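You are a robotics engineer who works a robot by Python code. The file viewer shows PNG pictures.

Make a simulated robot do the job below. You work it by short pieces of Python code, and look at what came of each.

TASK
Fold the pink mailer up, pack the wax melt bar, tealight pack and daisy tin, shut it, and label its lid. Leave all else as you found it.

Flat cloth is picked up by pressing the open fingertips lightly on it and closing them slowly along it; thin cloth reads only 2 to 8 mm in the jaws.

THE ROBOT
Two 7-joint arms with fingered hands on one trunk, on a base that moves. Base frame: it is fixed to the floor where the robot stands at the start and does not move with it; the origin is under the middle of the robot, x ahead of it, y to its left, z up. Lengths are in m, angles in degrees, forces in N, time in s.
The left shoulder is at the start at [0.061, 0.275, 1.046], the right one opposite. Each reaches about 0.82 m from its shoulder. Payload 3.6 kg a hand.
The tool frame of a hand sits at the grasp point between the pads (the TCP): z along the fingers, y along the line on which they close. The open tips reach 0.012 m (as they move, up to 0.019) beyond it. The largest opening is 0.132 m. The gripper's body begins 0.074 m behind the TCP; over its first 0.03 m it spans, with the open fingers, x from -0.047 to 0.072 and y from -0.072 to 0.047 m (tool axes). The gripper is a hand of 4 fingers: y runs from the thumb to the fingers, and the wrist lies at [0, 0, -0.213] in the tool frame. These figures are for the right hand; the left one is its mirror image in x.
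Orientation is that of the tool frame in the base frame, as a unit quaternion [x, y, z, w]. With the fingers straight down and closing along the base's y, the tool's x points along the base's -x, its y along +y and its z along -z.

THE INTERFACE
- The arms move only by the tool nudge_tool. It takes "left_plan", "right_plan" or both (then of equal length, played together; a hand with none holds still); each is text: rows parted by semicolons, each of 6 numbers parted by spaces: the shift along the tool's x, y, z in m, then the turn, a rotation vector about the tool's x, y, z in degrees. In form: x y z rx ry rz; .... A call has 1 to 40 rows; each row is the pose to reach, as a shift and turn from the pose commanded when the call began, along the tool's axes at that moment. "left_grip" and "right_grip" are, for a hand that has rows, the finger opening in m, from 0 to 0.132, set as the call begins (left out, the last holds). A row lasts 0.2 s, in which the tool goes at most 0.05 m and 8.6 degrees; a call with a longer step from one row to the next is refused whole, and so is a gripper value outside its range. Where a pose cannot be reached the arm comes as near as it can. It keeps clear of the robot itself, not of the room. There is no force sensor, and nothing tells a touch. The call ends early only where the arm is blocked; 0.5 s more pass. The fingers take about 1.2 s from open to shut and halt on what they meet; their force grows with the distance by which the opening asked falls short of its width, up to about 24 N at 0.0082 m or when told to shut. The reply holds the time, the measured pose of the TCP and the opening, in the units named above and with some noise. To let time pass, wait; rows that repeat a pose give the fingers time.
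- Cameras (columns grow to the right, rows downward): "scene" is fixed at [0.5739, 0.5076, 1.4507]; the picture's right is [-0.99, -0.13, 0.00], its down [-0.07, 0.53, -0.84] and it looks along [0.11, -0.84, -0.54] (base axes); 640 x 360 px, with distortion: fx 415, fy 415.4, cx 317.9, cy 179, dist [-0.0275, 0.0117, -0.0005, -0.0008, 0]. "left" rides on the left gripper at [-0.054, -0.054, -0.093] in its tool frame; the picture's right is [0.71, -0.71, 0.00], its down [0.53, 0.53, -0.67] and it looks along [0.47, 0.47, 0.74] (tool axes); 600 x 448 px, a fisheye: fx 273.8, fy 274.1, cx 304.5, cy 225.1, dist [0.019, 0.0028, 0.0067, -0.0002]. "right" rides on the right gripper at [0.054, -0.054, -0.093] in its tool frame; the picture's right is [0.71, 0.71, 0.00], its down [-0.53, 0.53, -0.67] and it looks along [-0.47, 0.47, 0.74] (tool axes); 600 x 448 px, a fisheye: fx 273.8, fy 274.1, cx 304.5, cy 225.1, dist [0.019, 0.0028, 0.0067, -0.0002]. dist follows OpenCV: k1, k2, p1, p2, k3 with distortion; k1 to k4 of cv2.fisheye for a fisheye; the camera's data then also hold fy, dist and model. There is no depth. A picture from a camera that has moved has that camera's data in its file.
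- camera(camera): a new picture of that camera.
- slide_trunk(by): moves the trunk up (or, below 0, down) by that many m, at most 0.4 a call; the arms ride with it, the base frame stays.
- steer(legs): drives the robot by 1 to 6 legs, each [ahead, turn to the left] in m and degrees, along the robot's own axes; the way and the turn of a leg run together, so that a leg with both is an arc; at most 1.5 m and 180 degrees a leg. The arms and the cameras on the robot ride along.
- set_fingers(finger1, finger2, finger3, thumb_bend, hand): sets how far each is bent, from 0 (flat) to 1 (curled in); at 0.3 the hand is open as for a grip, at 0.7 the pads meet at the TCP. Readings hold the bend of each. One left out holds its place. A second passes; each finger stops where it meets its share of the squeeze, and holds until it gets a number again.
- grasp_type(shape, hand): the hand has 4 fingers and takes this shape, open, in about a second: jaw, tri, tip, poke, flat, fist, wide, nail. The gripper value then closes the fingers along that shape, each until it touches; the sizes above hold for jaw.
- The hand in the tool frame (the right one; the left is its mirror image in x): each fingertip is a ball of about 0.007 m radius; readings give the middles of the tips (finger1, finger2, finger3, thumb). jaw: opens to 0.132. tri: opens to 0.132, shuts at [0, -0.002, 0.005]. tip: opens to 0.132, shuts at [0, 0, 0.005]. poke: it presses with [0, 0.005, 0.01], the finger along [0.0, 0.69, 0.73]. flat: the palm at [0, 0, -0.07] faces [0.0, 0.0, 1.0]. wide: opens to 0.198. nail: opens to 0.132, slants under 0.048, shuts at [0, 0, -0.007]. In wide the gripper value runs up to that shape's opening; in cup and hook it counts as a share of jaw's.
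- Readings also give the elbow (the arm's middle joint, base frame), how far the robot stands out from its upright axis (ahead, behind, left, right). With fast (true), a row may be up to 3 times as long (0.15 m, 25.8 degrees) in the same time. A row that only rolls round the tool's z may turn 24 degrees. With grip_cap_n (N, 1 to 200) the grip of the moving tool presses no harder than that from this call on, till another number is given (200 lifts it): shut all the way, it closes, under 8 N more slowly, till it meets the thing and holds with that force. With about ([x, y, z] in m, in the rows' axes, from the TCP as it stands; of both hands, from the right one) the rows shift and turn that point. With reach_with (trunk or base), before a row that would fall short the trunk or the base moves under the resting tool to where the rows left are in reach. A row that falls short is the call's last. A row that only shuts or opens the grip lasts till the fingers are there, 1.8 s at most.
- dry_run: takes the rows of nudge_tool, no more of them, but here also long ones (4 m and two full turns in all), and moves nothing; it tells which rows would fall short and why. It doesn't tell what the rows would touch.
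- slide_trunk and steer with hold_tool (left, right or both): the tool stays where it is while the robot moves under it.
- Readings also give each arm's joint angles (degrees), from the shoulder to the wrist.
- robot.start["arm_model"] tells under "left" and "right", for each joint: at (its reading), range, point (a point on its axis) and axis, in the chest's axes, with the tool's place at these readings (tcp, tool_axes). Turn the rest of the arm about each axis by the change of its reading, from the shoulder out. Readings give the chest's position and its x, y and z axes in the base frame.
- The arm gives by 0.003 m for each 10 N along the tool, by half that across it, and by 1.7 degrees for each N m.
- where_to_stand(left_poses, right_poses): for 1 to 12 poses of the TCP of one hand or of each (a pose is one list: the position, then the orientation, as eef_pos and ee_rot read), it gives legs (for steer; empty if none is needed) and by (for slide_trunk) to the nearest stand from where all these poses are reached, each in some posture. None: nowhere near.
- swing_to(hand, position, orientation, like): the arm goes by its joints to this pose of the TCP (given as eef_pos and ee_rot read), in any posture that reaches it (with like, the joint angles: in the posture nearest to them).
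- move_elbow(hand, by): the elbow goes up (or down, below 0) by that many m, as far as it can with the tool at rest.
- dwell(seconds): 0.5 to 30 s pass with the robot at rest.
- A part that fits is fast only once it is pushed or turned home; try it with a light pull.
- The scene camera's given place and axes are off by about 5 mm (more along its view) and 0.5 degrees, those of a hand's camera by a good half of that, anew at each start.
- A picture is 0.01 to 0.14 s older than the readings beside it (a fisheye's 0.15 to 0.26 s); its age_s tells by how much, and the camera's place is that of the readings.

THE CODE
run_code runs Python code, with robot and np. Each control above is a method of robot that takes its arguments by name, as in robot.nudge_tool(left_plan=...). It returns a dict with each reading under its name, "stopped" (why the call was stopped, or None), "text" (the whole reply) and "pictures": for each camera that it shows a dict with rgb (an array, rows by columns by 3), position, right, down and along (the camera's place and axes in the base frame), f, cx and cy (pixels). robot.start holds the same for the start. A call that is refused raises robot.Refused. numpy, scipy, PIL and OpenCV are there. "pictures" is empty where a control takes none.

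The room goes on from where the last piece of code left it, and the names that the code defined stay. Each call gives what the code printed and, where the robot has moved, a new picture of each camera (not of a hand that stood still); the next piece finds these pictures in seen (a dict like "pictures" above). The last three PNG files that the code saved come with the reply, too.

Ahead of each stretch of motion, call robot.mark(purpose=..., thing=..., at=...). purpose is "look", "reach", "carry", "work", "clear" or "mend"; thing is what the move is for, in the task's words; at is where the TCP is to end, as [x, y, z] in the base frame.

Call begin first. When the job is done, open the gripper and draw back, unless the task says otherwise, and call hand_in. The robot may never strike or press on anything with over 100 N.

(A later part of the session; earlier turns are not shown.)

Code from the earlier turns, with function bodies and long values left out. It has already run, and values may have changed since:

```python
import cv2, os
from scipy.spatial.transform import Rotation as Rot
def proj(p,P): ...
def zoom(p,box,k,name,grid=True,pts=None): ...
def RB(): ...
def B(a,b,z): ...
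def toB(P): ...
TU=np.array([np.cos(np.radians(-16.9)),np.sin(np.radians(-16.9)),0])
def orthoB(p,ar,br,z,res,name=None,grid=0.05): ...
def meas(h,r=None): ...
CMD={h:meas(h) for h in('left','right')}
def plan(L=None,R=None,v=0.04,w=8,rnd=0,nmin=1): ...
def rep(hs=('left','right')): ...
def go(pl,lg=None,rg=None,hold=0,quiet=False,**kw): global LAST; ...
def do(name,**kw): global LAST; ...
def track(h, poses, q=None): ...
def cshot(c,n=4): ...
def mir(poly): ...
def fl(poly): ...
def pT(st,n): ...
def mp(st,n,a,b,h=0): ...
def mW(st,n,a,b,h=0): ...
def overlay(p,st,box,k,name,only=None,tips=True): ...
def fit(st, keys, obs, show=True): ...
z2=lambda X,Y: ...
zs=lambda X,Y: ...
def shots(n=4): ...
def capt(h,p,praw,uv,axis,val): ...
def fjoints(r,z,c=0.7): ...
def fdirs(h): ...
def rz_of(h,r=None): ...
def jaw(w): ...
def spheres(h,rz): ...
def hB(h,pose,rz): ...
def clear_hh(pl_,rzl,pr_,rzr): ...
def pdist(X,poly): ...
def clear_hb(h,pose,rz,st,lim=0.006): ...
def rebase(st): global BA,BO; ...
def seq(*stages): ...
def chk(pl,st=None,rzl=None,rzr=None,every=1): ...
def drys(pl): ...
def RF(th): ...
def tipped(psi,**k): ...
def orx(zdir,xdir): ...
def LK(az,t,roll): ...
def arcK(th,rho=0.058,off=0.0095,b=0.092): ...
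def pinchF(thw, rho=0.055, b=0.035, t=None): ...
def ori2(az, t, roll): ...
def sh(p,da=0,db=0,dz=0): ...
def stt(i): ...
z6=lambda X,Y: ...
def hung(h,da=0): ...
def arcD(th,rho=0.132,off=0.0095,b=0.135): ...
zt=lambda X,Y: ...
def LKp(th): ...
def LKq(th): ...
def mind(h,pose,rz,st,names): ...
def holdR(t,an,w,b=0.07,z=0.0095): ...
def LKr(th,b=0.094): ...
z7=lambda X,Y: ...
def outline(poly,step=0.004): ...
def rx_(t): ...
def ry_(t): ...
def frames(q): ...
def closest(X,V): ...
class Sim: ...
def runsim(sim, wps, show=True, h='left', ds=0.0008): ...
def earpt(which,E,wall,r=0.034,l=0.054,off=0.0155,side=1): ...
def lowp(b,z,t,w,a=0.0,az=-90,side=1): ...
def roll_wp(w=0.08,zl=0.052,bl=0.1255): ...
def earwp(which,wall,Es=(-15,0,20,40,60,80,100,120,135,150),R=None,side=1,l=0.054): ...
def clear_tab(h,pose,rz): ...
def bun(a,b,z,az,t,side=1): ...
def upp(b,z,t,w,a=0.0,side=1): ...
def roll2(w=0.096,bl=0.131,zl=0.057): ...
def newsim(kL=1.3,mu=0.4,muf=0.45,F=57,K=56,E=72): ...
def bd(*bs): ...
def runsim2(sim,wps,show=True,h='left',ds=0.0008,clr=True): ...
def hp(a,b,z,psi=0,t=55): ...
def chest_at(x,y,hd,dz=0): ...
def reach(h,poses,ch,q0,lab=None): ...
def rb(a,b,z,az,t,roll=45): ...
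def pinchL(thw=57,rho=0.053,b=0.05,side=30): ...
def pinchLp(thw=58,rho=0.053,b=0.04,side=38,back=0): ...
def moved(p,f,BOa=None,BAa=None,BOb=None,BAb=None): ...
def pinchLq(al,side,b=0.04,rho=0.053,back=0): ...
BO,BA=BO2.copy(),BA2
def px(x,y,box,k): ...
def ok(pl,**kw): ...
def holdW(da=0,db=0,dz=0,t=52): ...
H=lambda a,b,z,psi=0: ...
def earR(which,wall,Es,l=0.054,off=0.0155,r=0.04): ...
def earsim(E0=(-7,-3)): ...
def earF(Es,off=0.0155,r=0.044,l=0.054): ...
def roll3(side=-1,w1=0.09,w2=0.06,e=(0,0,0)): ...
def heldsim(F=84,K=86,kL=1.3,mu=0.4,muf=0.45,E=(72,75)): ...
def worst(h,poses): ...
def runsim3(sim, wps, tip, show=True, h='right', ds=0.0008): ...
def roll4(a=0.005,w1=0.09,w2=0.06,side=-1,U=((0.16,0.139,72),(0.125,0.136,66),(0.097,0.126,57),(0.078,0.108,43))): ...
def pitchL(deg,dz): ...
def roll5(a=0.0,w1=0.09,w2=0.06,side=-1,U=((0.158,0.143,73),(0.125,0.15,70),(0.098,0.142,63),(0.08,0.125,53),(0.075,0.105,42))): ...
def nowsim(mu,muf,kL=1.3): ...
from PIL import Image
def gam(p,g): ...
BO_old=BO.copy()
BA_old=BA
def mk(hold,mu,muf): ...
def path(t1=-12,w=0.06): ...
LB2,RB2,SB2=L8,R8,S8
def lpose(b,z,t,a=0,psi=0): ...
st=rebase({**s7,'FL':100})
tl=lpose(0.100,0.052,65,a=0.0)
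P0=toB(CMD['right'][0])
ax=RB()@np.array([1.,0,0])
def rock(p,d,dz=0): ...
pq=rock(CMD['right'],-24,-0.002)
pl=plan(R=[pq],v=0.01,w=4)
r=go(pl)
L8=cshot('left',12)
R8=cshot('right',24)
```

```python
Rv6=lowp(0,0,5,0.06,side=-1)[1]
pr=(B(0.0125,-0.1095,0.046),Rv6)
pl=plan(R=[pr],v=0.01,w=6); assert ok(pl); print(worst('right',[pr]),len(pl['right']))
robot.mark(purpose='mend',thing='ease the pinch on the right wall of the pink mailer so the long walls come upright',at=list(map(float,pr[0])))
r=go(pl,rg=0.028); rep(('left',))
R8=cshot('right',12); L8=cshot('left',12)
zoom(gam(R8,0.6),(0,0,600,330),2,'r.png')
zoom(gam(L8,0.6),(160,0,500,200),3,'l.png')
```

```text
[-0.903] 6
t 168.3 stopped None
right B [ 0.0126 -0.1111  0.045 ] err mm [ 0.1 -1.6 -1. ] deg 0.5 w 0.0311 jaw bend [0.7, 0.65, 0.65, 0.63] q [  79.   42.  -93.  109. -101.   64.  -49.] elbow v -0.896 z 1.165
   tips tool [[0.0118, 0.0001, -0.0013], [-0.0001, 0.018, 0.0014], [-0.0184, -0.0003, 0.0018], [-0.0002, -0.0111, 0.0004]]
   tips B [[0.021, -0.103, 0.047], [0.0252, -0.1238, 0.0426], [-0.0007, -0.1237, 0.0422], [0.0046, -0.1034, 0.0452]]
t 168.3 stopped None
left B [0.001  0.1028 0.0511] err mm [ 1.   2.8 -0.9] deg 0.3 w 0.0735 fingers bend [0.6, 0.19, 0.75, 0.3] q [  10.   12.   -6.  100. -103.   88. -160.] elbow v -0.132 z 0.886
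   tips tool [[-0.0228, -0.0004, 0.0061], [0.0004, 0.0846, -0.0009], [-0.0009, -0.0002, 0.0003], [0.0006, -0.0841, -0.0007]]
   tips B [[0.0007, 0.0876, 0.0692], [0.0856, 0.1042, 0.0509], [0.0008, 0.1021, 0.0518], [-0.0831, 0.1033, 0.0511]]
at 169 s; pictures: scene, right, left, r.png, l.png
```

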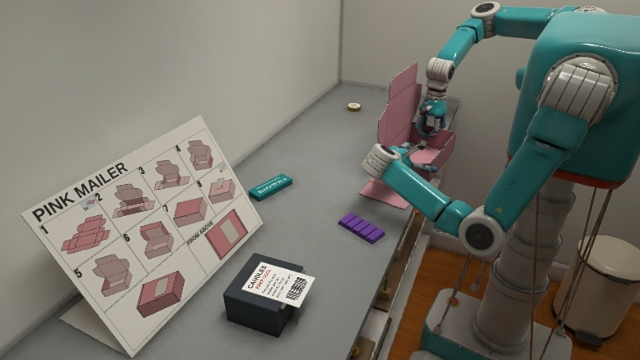

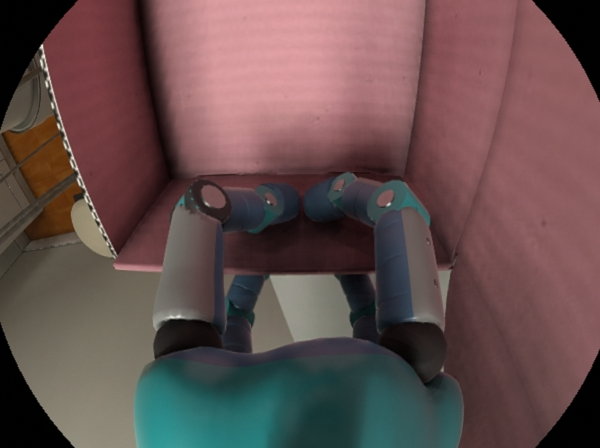

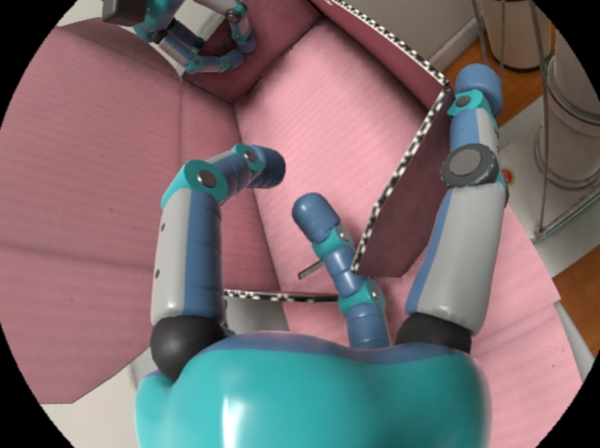

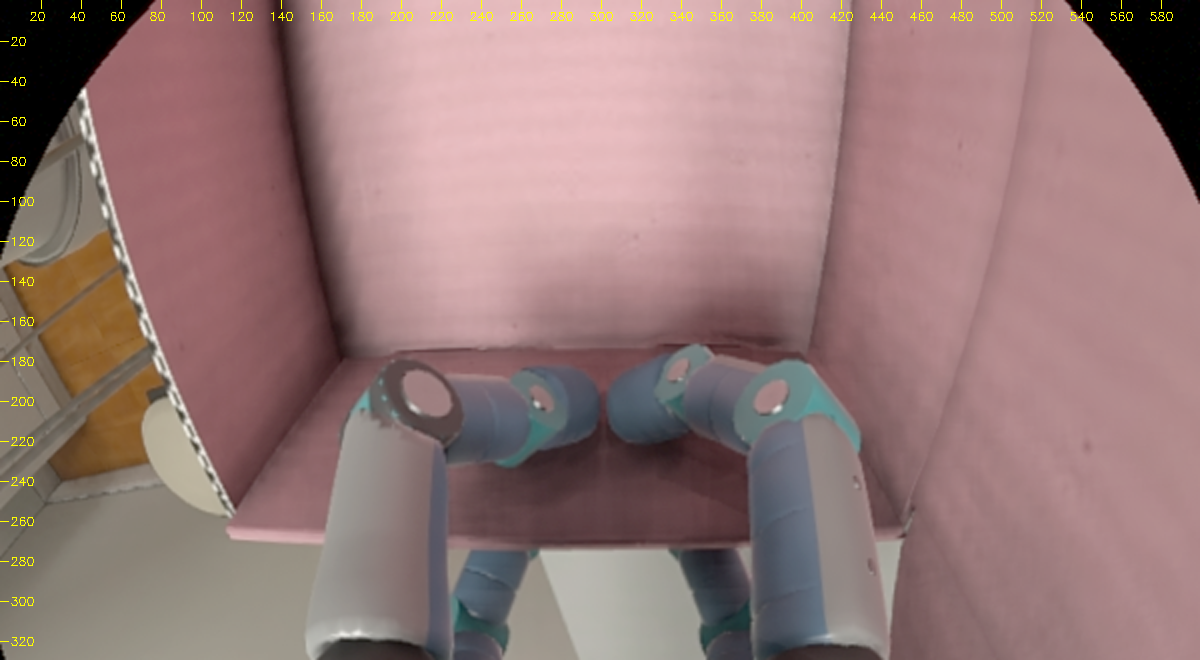

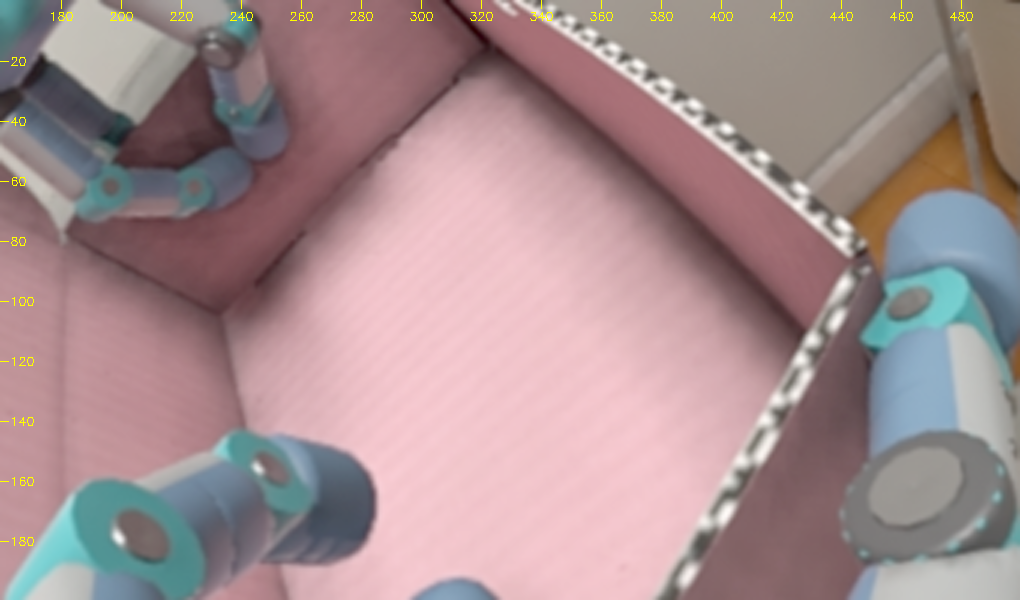

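```python
p4=(B(0.0125,-0.1105,0.038),Rv6)
p5=(B(0.0125,-0.1095,0.031),lowp(0,0,-27,0.06,side=-1)[1])
pl=seq(dict(R=[p4],v=0.004,w=5),dict(R=[p5],v=0.01,w=5)); assert ok(pl); print(len(pl['right']))
robot.mark(purpose='work',thing='press the right inner wall of the pink mailer down into its slots',at=list(map(float,p5[0])))
r=go(pl,rg=0.0); rep(('left',)); print([l for l in r['text'].split('\n') if not l.startswith(('left_','right_'))])
R8=cshot('right',24)
zoom(gam(R8,0.55),(145,140,245,175),12,'r.png'); zoom(gam(R8,0.55),(95,262,195,302),12,'r3.png')
```

```text
10
t 171.0 stopped None
right B [ 0.0134 -0.1107  0.0385] err mm [ 0.9 -1.2  7.5] deg 0.5 w 0.0291 jaw bend [0.73, 0.64, 0.64, 0.65] q [  87.   20. -100.   90.  -94.   89.  -45.] elbow v -0.774 z 1.170
   tips tool [[0.0087, 0.0002, -0.003], [-0.0003, 0.0179, 0.0042], [-0.0175, -0.0003, 0.0028], [-0.0002, -0.0056, -0.0033]]
   tips B [[0.0197, -0.104, 0.0385], [0.0258, -0.1241, 0.0405], [0.0008, -0.1228, 0.0414], [0.0093, -0.1058, 0.0397]]
t 171.0 stopped None
left B [0.001  0.101  0.0508] err mm [ 1.   1.  -1.2] deg 0.3 w 0.0731 fingers bend [0.6, 0.2, 0.74, 0.28] q [  10.   12.   -6.  100. -103.   88. -160.] elbow v -0.132 z 0.885
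   tips tool [[-0.0228, -0.0004, 0.0061], [0.0002, 0.0832, -0.0004], [0.0011, 0.0002, -0.0005], [-0.0002, -0.0851, 0.0001]]
   tips B [[0.0007, 0.0859, 0.0689], [0.0842, 0.1019, 0.0507], [0.0012, 0.1019, 0.05], [-0.0841, 0.1004, 0.0511]]
['clock: 171.0', "right joints allow a turn about the tool's z of: [220.0, -120.0]", 'trunk travel left (down, up): [-0.461, 0.215]', 'robot x, y, heading: [0.0582, -0.4954, -25.1]', 'stands out: [0.473, 0.259, 0.401, 0.352]', 'chest position: [0.0624, -0.4959, 1.1807]', 'chest axes: [[0.9059, -0.423, -0.0182], [0.4231, 0.9061, -0.0001], [0.0165, -0.0077, 0.9998]]']
at 171 s; pictures: scene, right, r.png, r3.png
```

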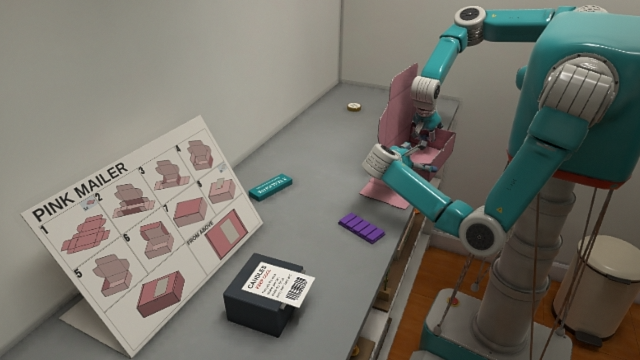

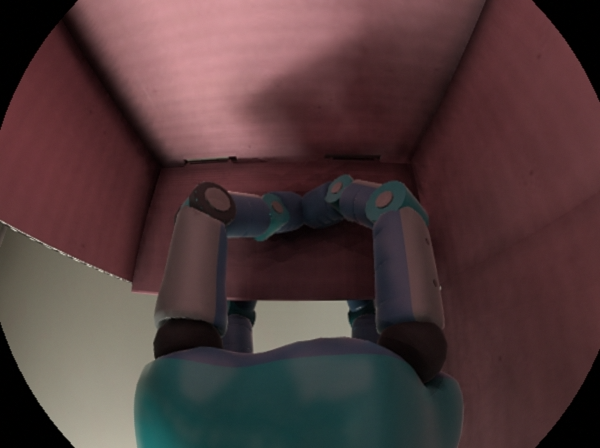

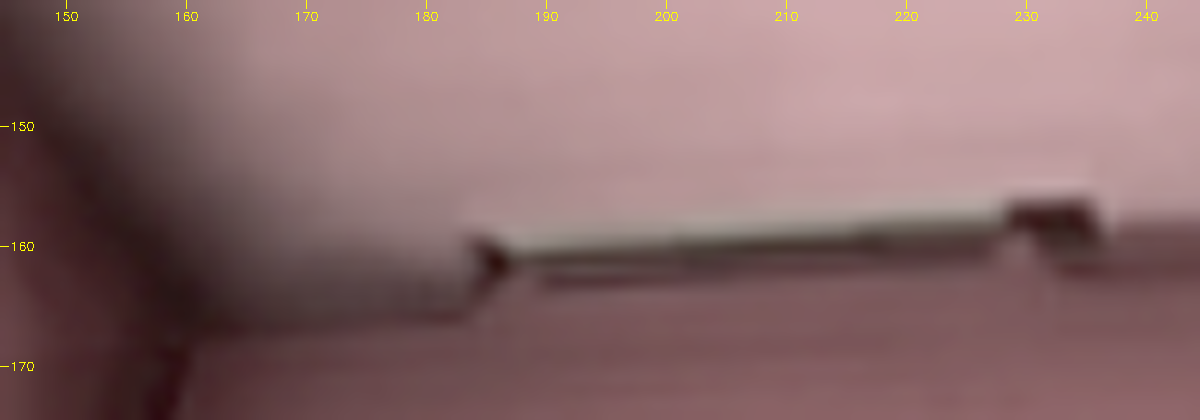

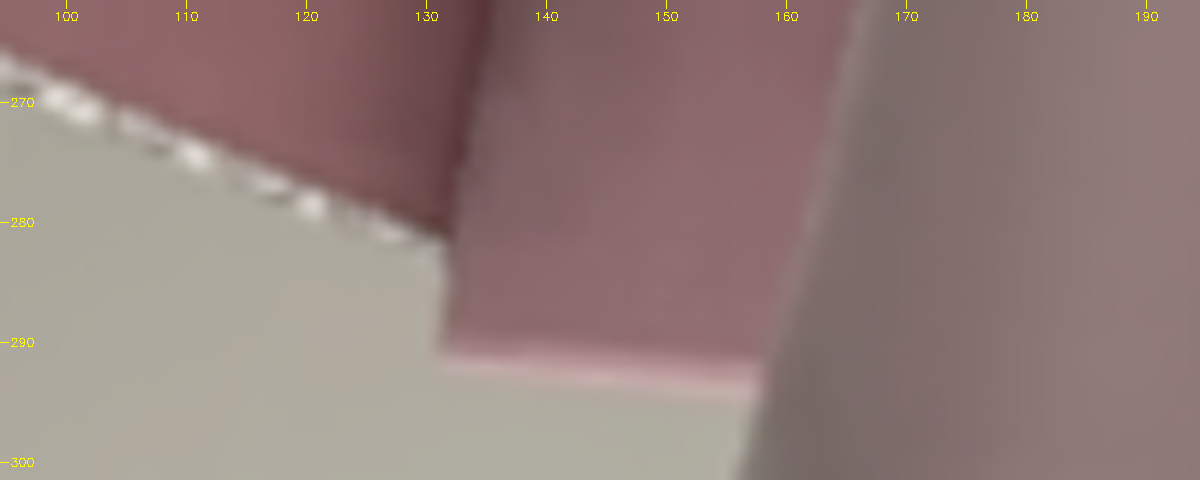

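```python
L8=cshot('left',12); R8=cshot('right',8)
P,Rm=meas('right')
def ring(r,z): return np.array([P+Rm@np.array([r*np.cos(a),r*np.sin(a),z]) for a in np.radians(np.arange(0,360,10))])
def drawrings(p,box,k,name):
    x0,y0,x1,y1=box; im=np.ascontiguousarray(cv2.resize(gam(p,0.6)['rgb'][y0:y1,x0:x1],None,fx=k,fy=k,interpolation=cv2.INTER_CUBIC))
    for (r_,z_),c in [((0.02,-0.07),(255,0,0)),((0.03,-0.074),(255,255,0)),((0.04,-0.082),(0,255,0))]:
        for u,v in (proj(p,ring(r_,z_))-[x0,y0]+.5)*k:
            if abs(u)<4000 and abs(v)<4000: cv2.circle(im,(int(u),int(v)),2,c,-1)
    Image.fromarray(im).save(name)
drawrings(L8,(110,0,290,120),6,'l.png'); drawrings(R8,(100,280,500,448),3,'r.png')
for ta in(20,30):
    Rt=Rot.from_rotvec(RB()@np.array([0,-1.,0])*np.radians(ta)).as_matrix()@lowp(0,0,0,0.06,side=-1)[1]
    print(ta,(RB().T@Rt[:,2]).round(2)); pt=(B(0.04,-0.113,0.025),Rt); pl=plan(R=[pt],v=0.01,w=6); print(ok(pl),worst('right',[pt])); track('right',pl['right'])
```

```text
20 [ 0.34  0.   -0.94]
True [-0.894]
right end q [  82.   37. -103.  113. -128.   65.  -28.] max err 0.0 0.0 elbow v min -0.867 end -0.867
30 [ 0.5   0.   -0.87]
True [-0.895]
right end q [  83.   35. -108.  117. -142.   71.  -16.] max err 0.0 0.0 elbow v min -0.857 end -0.857
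at 171 s; pictures: scene, l.png, r.png
```

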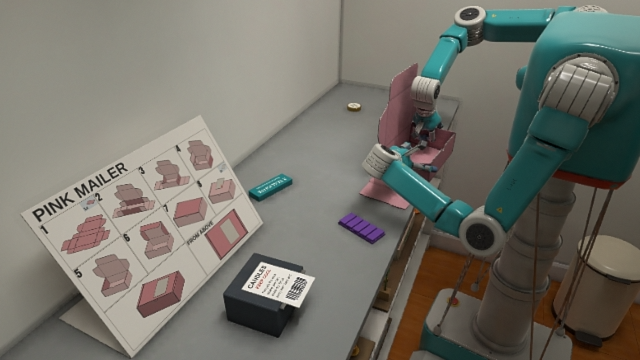

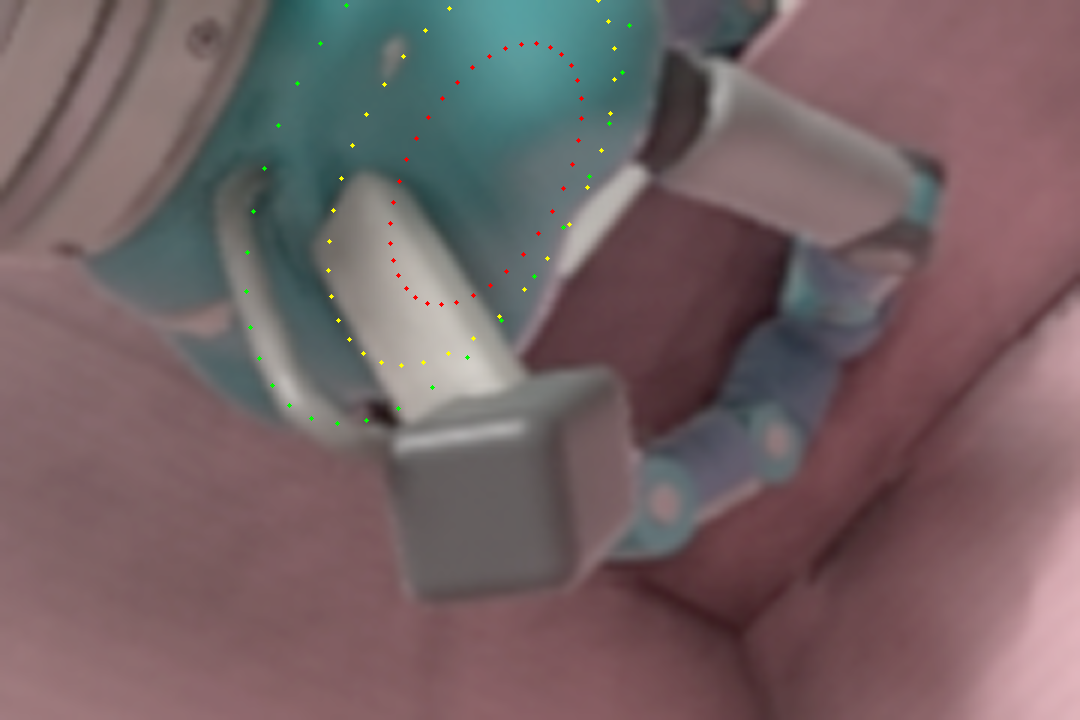

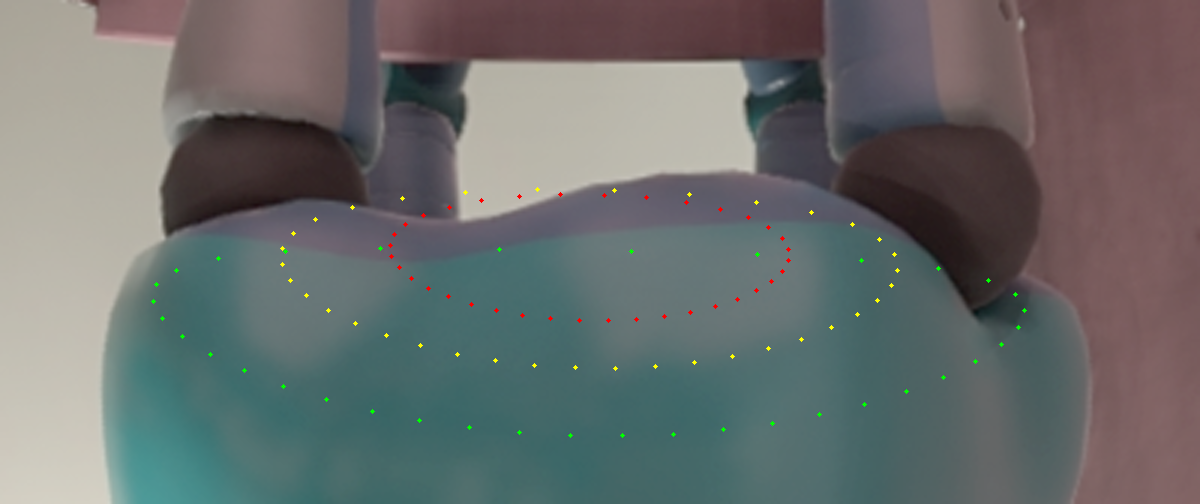

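```python
for b_ in(-0.116,0,0.116,0.263): 
    a_=(0.53-B(0,b_,0)@TU)/((RB()@np.array([1.,0,0]))@TU); print('table edge a at b',b_,round(a_,4))
def palmR(ta,t,side=-1): return Rot.from_rotvec(RB()@np.array([0,-1.,0])*np.radians(ta)).as_matrix()@lowp(0,0,t,0.06,side=side)[1]
pa=(B(0.02,-0.110,0.042),palmR(8,-14)); pb=(B(0.042,-0.109,0.036),palmR(26,0)); pc=(B(0.042,-0.109,0.021),palmR(26,0))
stc={**st,'F':91,'K':91,'OR':90,'SR':60,'IR':105,'FR':90,'KR':90,'lid':0}
print(clear_hb('right',pb,np.array(jaw(0.036)),stc,0.006)); print(clear_hb('right',pc,np.array(jaw(0.036)),stc,0.006))
pl=seq(dict(R=[pa,pb],v=0.015,w=7),dict(R=[pc],v=0.005,w=5)); assert ok(pl); print(len(pl['right']))
robot.mark(purpose='work',thing='press the top of the right wall of the pink mailer down with the palm',at=list(map(float,pc[0])))
r=go(pl,rg=0.036); rep(('left',))
R8=cshot('right',12); L8=cshot('left',12)
zoom(gam(L8,0.6),(150,0,350,130),6,'l.png')
```

```text
table edge a at b -0.116 -0.0265
table edge a at b 0 -0.0455
table edge a at b 0.116 -0.0644
table edge a at b 0.263 -0.0884
['K-f1m 3', 'KR-f2d 4', 'KR-f3d 4', 'OR-f2d 1', 'OR-f3d 1', 'IR-f1d -2', 'IR-thd -6']
['base-f3d 4', 'base-thd -1', 'K-f1m 3', 'FR-palm 5', 'KR-f2d 4', 'KR-f3d 4', 'OR-f2d 1', 'OR-f3d 1', 'OR-palm -1', 'SR-palm -5', 'IR-f1d -5', 'IR-palm -4', 'IR-thd -6', 'table-f3d 1']
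9
t 173.3 stopped None
right B [ 0.0428 -0.1096  0.0248] err mm [ 0.8 -0.6  3.8] deg 0.6 w 0.035 jaw bend [0.71, 0.62, 0.62, 0.62] q [  81.   36. -104.  115. -136.   70.  -22.] elbow v -0.864 z 1.161
   tips tool [[0.0117, -0.0004, -0.0024], [-0.0001, 0.0204, 0.0041], [-0.0228, 0.0003, 0.0031], [-0.0002, -0.0095, -0.0032]]
   tips B [[0.0489, -0.101, 0.0304], [0.0576, -0.124, 0.0276], [0.03, -0.1261, 0.0151], [0.0352, -0.1031, 0.0246]]
t 173.3 stopped None
left B [0.0012 0.1019 0.0508] err mm [ 1.2  1.9 -1.2] deg 0.6 w 0.0697 fingers bend [0.6, 0.21, 0.74, 0.3] q [  10.   12.   -6.  100. -104.   88. -160.] elbow v -0.132 z 0.882
   tips tool [[-0.0228, -0.0004, 0.0061], [-0.0001, 0.0818, 0.0013], [0.0009, -0.0001, 0.0006], [0.0004, -0.0808, 0.0019]]
   tips B [[0.001, 0.0868, 0.0689], [0.083, 0.1015, 0.0501], [0.0011, 0.1017, 0.0497], [-0.0796, 0.0995, 0.0498]]
at 173 s; pictures: scene, right, left, l.png
```

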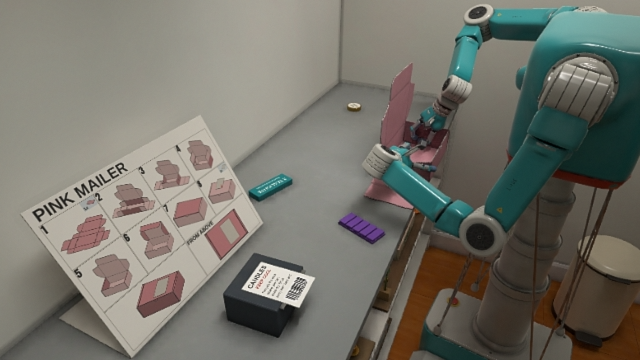

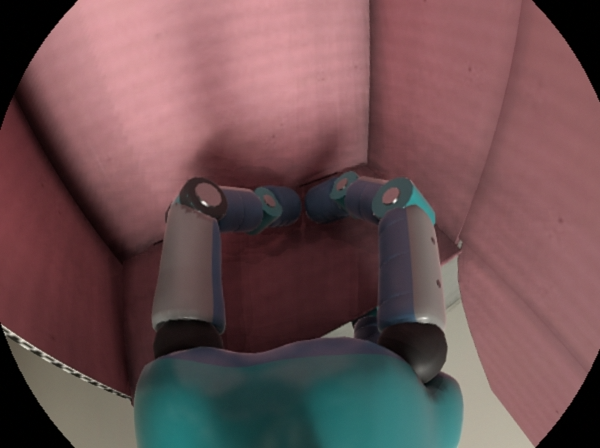

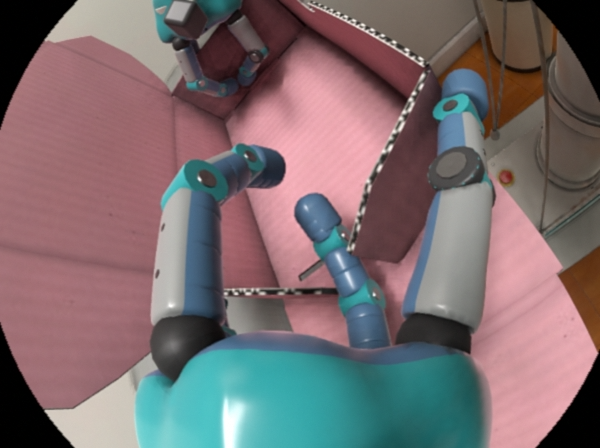

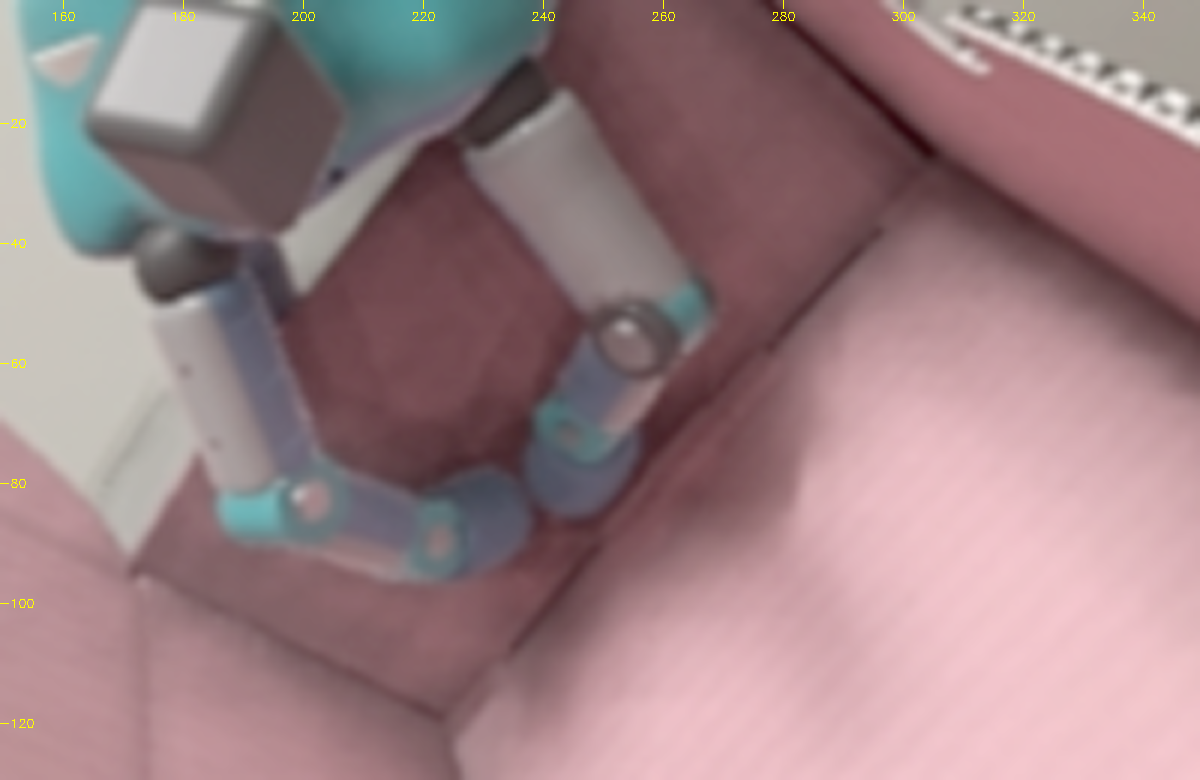

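```python
R8=cshot('right',24); S8=cshot('scene',8)
zoom(gam(R8,0.5),(425,220,485,275),14,'r.png'); zoom(gam(R8,0.45),(105,225,185,280),12,'r2.png'); zoom(gam(R8,0.45),(280,150,380,200),12,'r3.png')
```

```text
at 173 s; pictures: r.png, r2.png, r3.png
```

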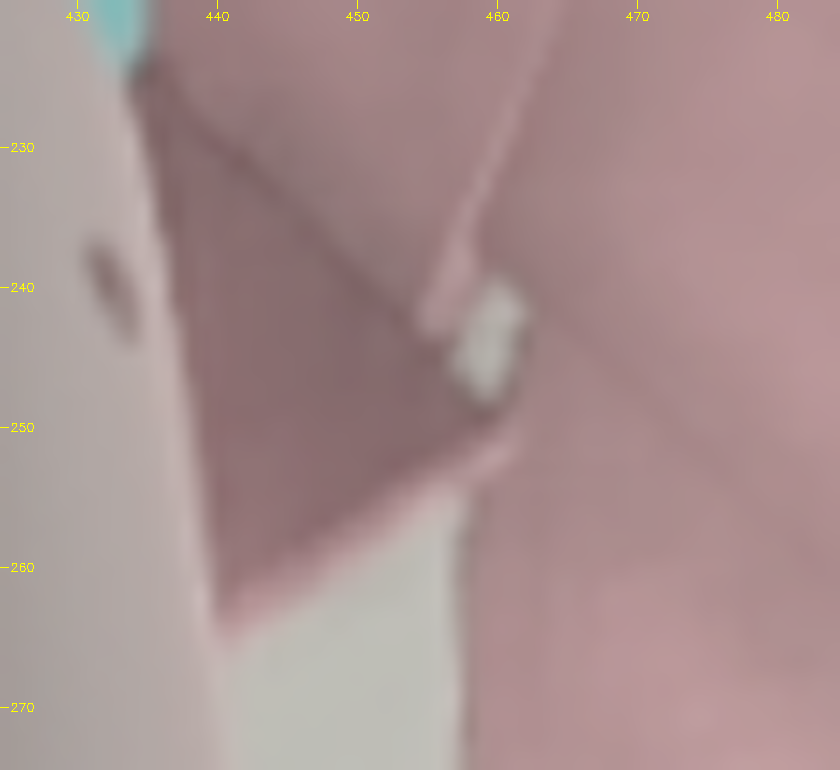

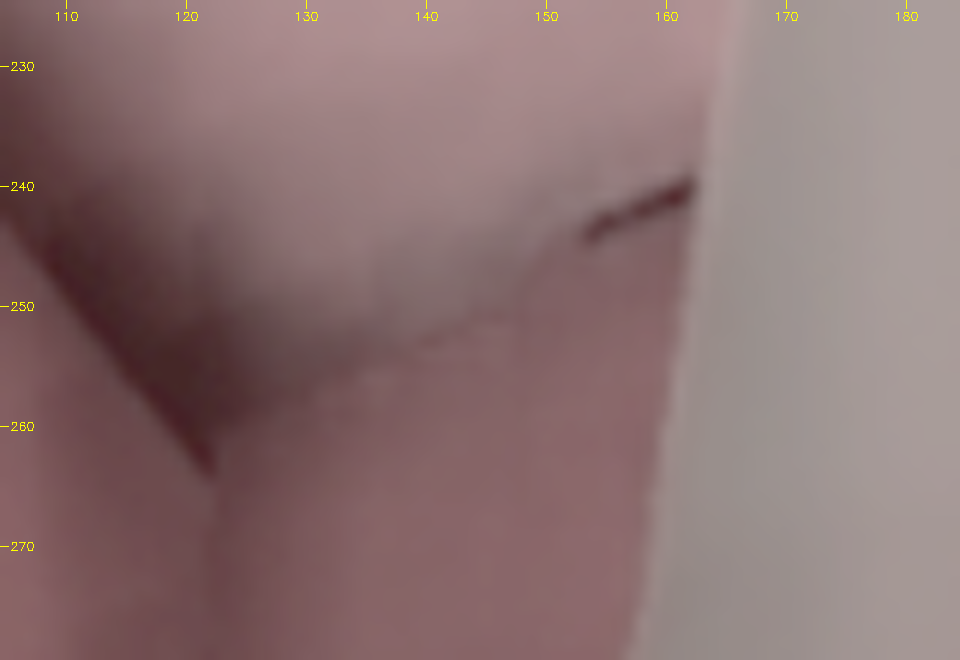

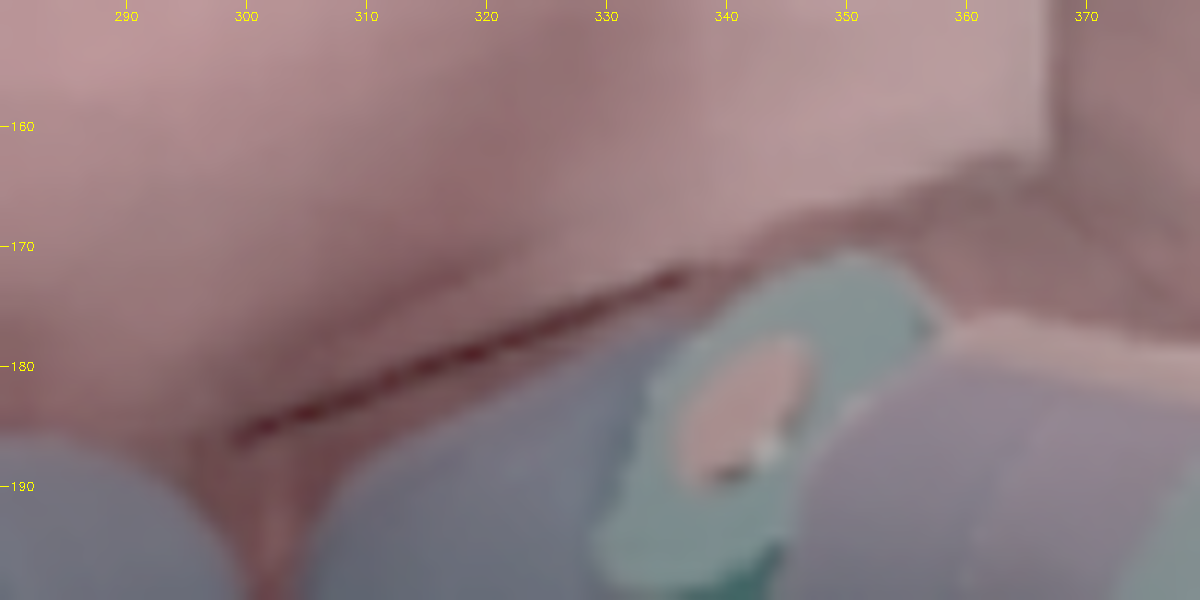

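```python
pd_=(B(0.042,-0.110,0.013),palmR(26,0))
pl=plan(R=[pd_],v=0.004,w=5); assert ok(pl)
r=go(pl,hold=1); print([l for l in r['text'].split('\n') if not l.startswith(('left_','right_'))])
R8=cshot('right',24); L8=cshot('left',12)
zoom(gam(R8,0.5),(425,220,485,275),14,'r.png'); zoom(gam(R8,0.45),(280,150,380,200),12,'r3.png'); zoom(gam(L8,0.6),(150,0,350,130),6,'l.png')
```

```text
t 174.5 stopped None
right B [ 0.0418 -0.1113  0.0205] err mm [-0.2 -1.3  7.5] deg 1.1 w 0.0339 jaw bend [0.71, 0.63, 0.62, 0.63] q [  81.   35. -104.  114. -135.   70.  -23.] elbow v -0.861 z 1.161
   tips tool [[0.0111, -0.0002, -0.0036], [-0.0001, 0.0204, 0.0041], [-0.0208, 0.0002, 0.0034], [0.0007, -0.0087, -0.0025]]
   tips B [[0.0472, -0.1033, 0.0269], [0.0565, -0.1258, 0.0231], [0.0301, -0.1263, 0.0114], [0.0356, -0.1047, 0.0202]]
['clock: 174.5', "right joints allow a turn about the tool's z of: [240.0, -160.0]", 'trunk travel left (down, up): [-0.461, 0.215]', 'robot x, y, heading: [0.0582, -0.4954, -25.1]', 'stands out: [0.472, 0.259, 0.401, 0.429]', 'chest position: [0.0625, -0.4973, 1.1821]', 'chest axes: [[0.9059, -0.423, -0.0183], [0.4231, 0.9061, -0.0001], [0.0166, -0.0076, 0.9998]]']
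at 175 s; pictures: scene, right, r.png, r3.png, l.png
```

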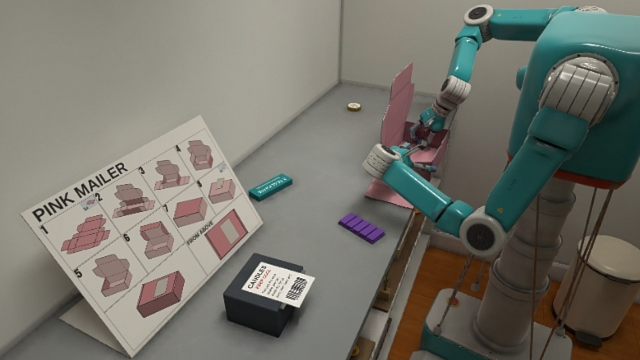

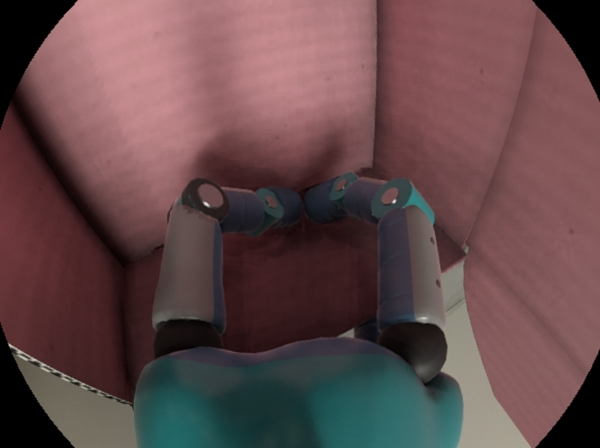

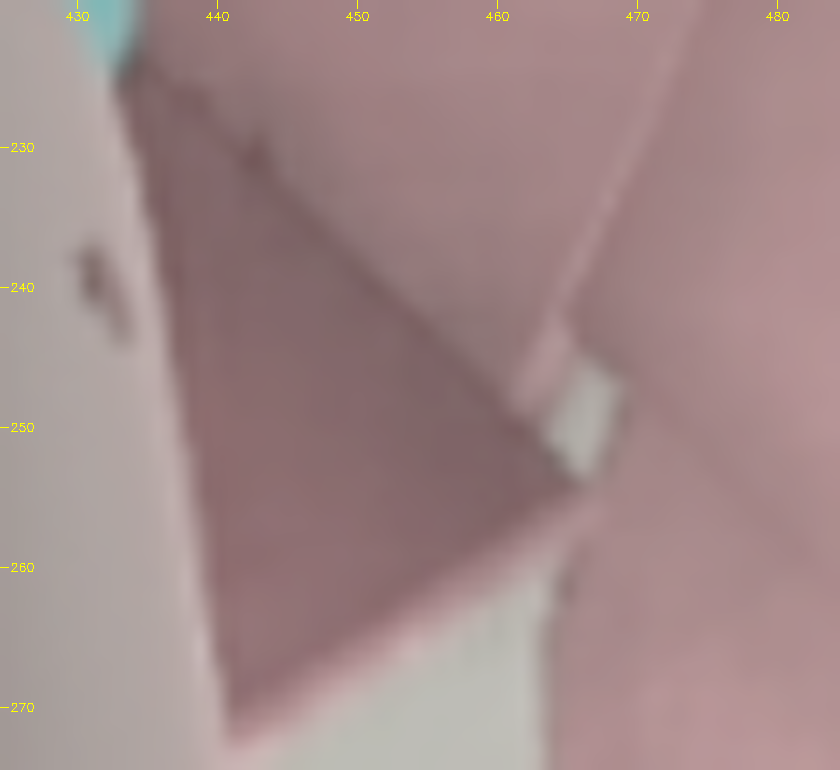

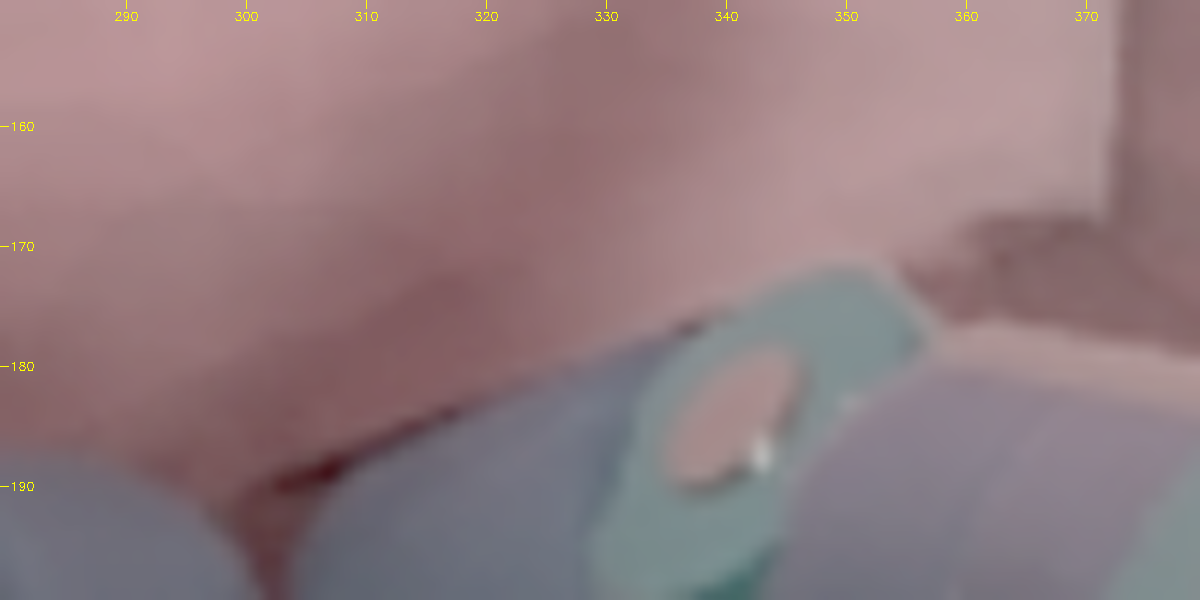

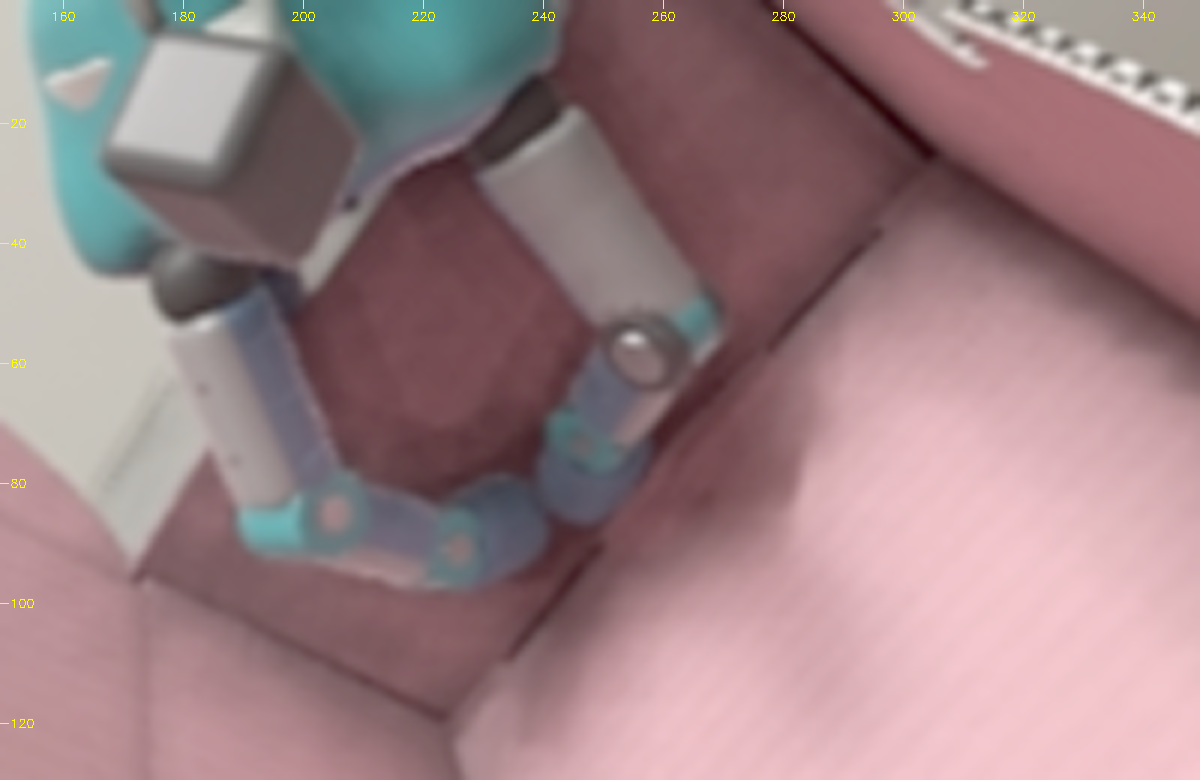

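```python
BOk,BAk=BO.copy(),BA
BO,BA=BO_old.copy(),BA_old
im=orthoB(gam(LB2,0.7),(-0.09,0.09),(0.09,0.28),0.0028,0.00018,'o.png',grid=0.02)
BO,BA=BOk,BAk
zoom(gam(LB2,0.7),(470,200,600,448),4,'l.png')
```

```text
at 175 s; pictures: o.png, l.png
```

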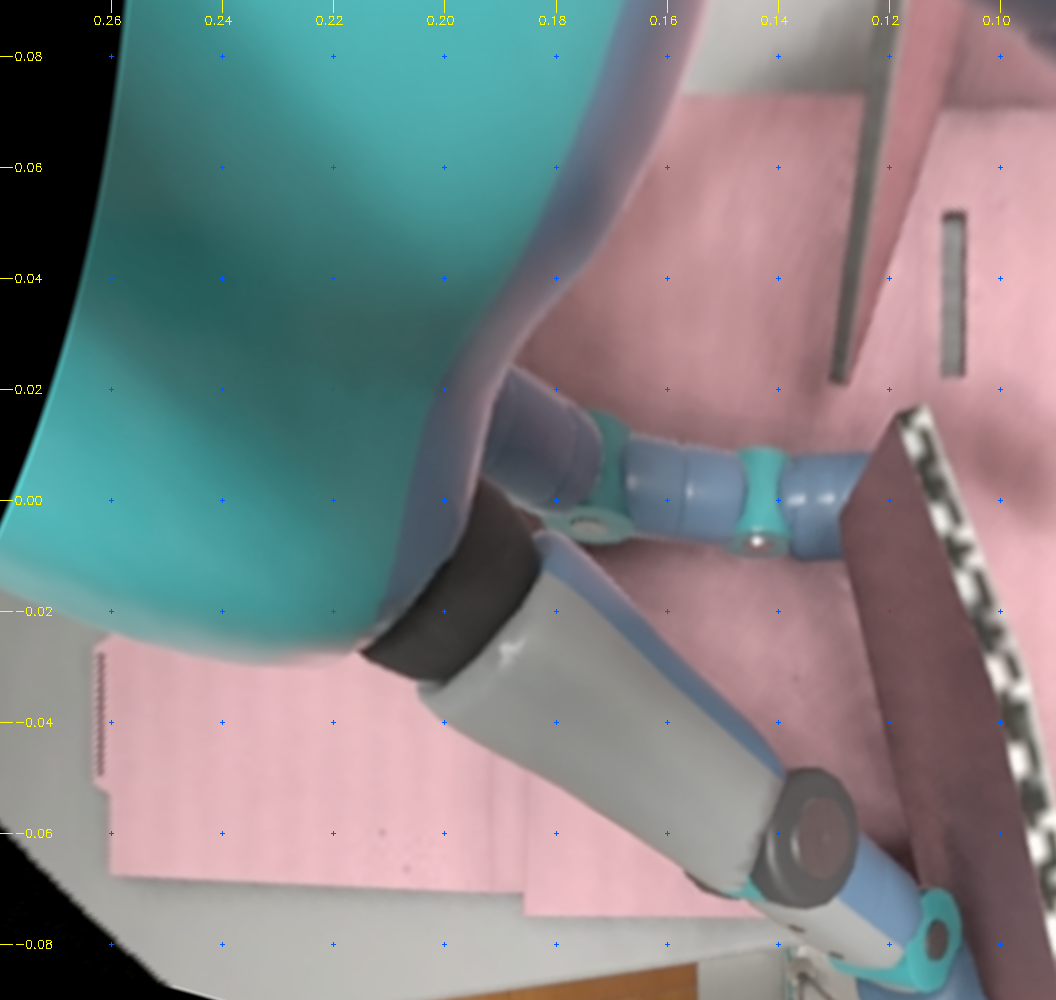

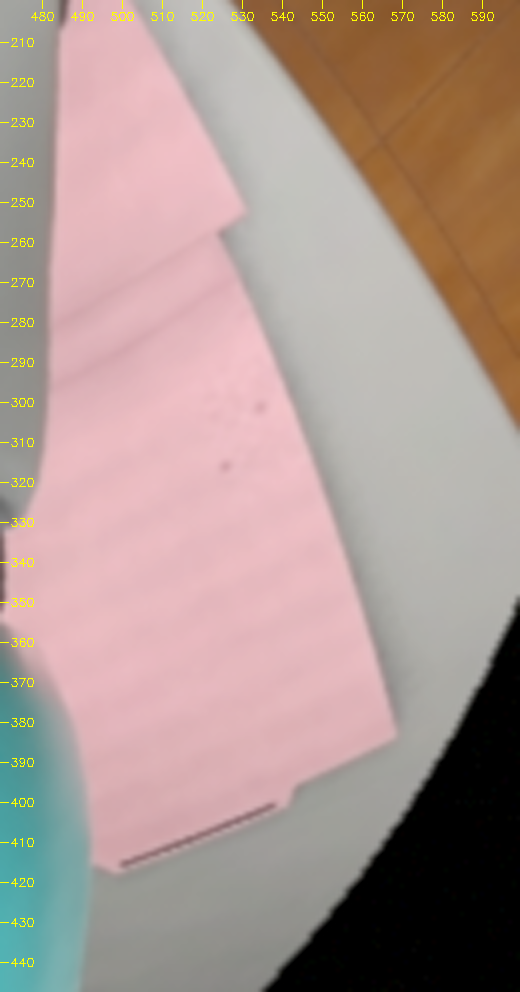

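```python
pe=(B(0.044,-0.110,0.015),palmR(35,0))
pl=plan(R=[pe],v=0.004,w=3); assert ok(pl); print(len(pl['right']))
r=go(pl,hold=1); print([l for l in r['text'].split('\n') if not l.startswith(('left_','right_'))])
R8=cshot('right',24); L8=cshot('left',12)
zoom(gam(R8,0.5),(425,195,485,260),12,'r.png'); zoom(gam(R8,0.45),(100,140,400,330),4,'r3.png'); zoom(gam(L8,0.6),(150,0,350,130),6,'l.png')
```

```text
3
t 175.8 stopped None
right B [ 0.0446 -0.1082  0.0245] err mm [0.6 1.8 9.5] deg 3.0 w 0.0348 jaw bend [0.71, 0.61, 0.6, 0.63] q [  80.   34. -105.  116. -144.   75.  -17.] elbow v -0.855 z 1.154
   tips tool [[0.0111, -0.0002, -0.0036], [0.0001, 0.0213, 0.0039], [-0.0242, 0.0003, 0.0041], [0.0007, -0.0087, -0.0025]]
   tips B [[0.0492, -0.1001, 0.0315], [0.0594, -0.1232, 0.0295], [0.0324, -0.1257, 0.0123], [0.0385, -0.1015, 0.0235]]
['clock: 175.8', "right joints allow a turn about the tool's z of: [220.0, -130.0]", 'trunk travel left (down, up): [-0.461, 0.215]', 'robot x, y, heading: [0.0582, -0.4954, -25.1]', 'stands out: [0.471, 0.259, 0.401, 0.423]', 'chest position: [0.0626, -0.4968, 1.1821]', 'chest axes: [[0.9059, -0.423, -0.0182], [0.4231, 0.9061, -0.0006], [0.0167, -0.0071, 0.9998]]']
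at 176 s; pictures: scene, right, r.png, r3.png, l.png
```

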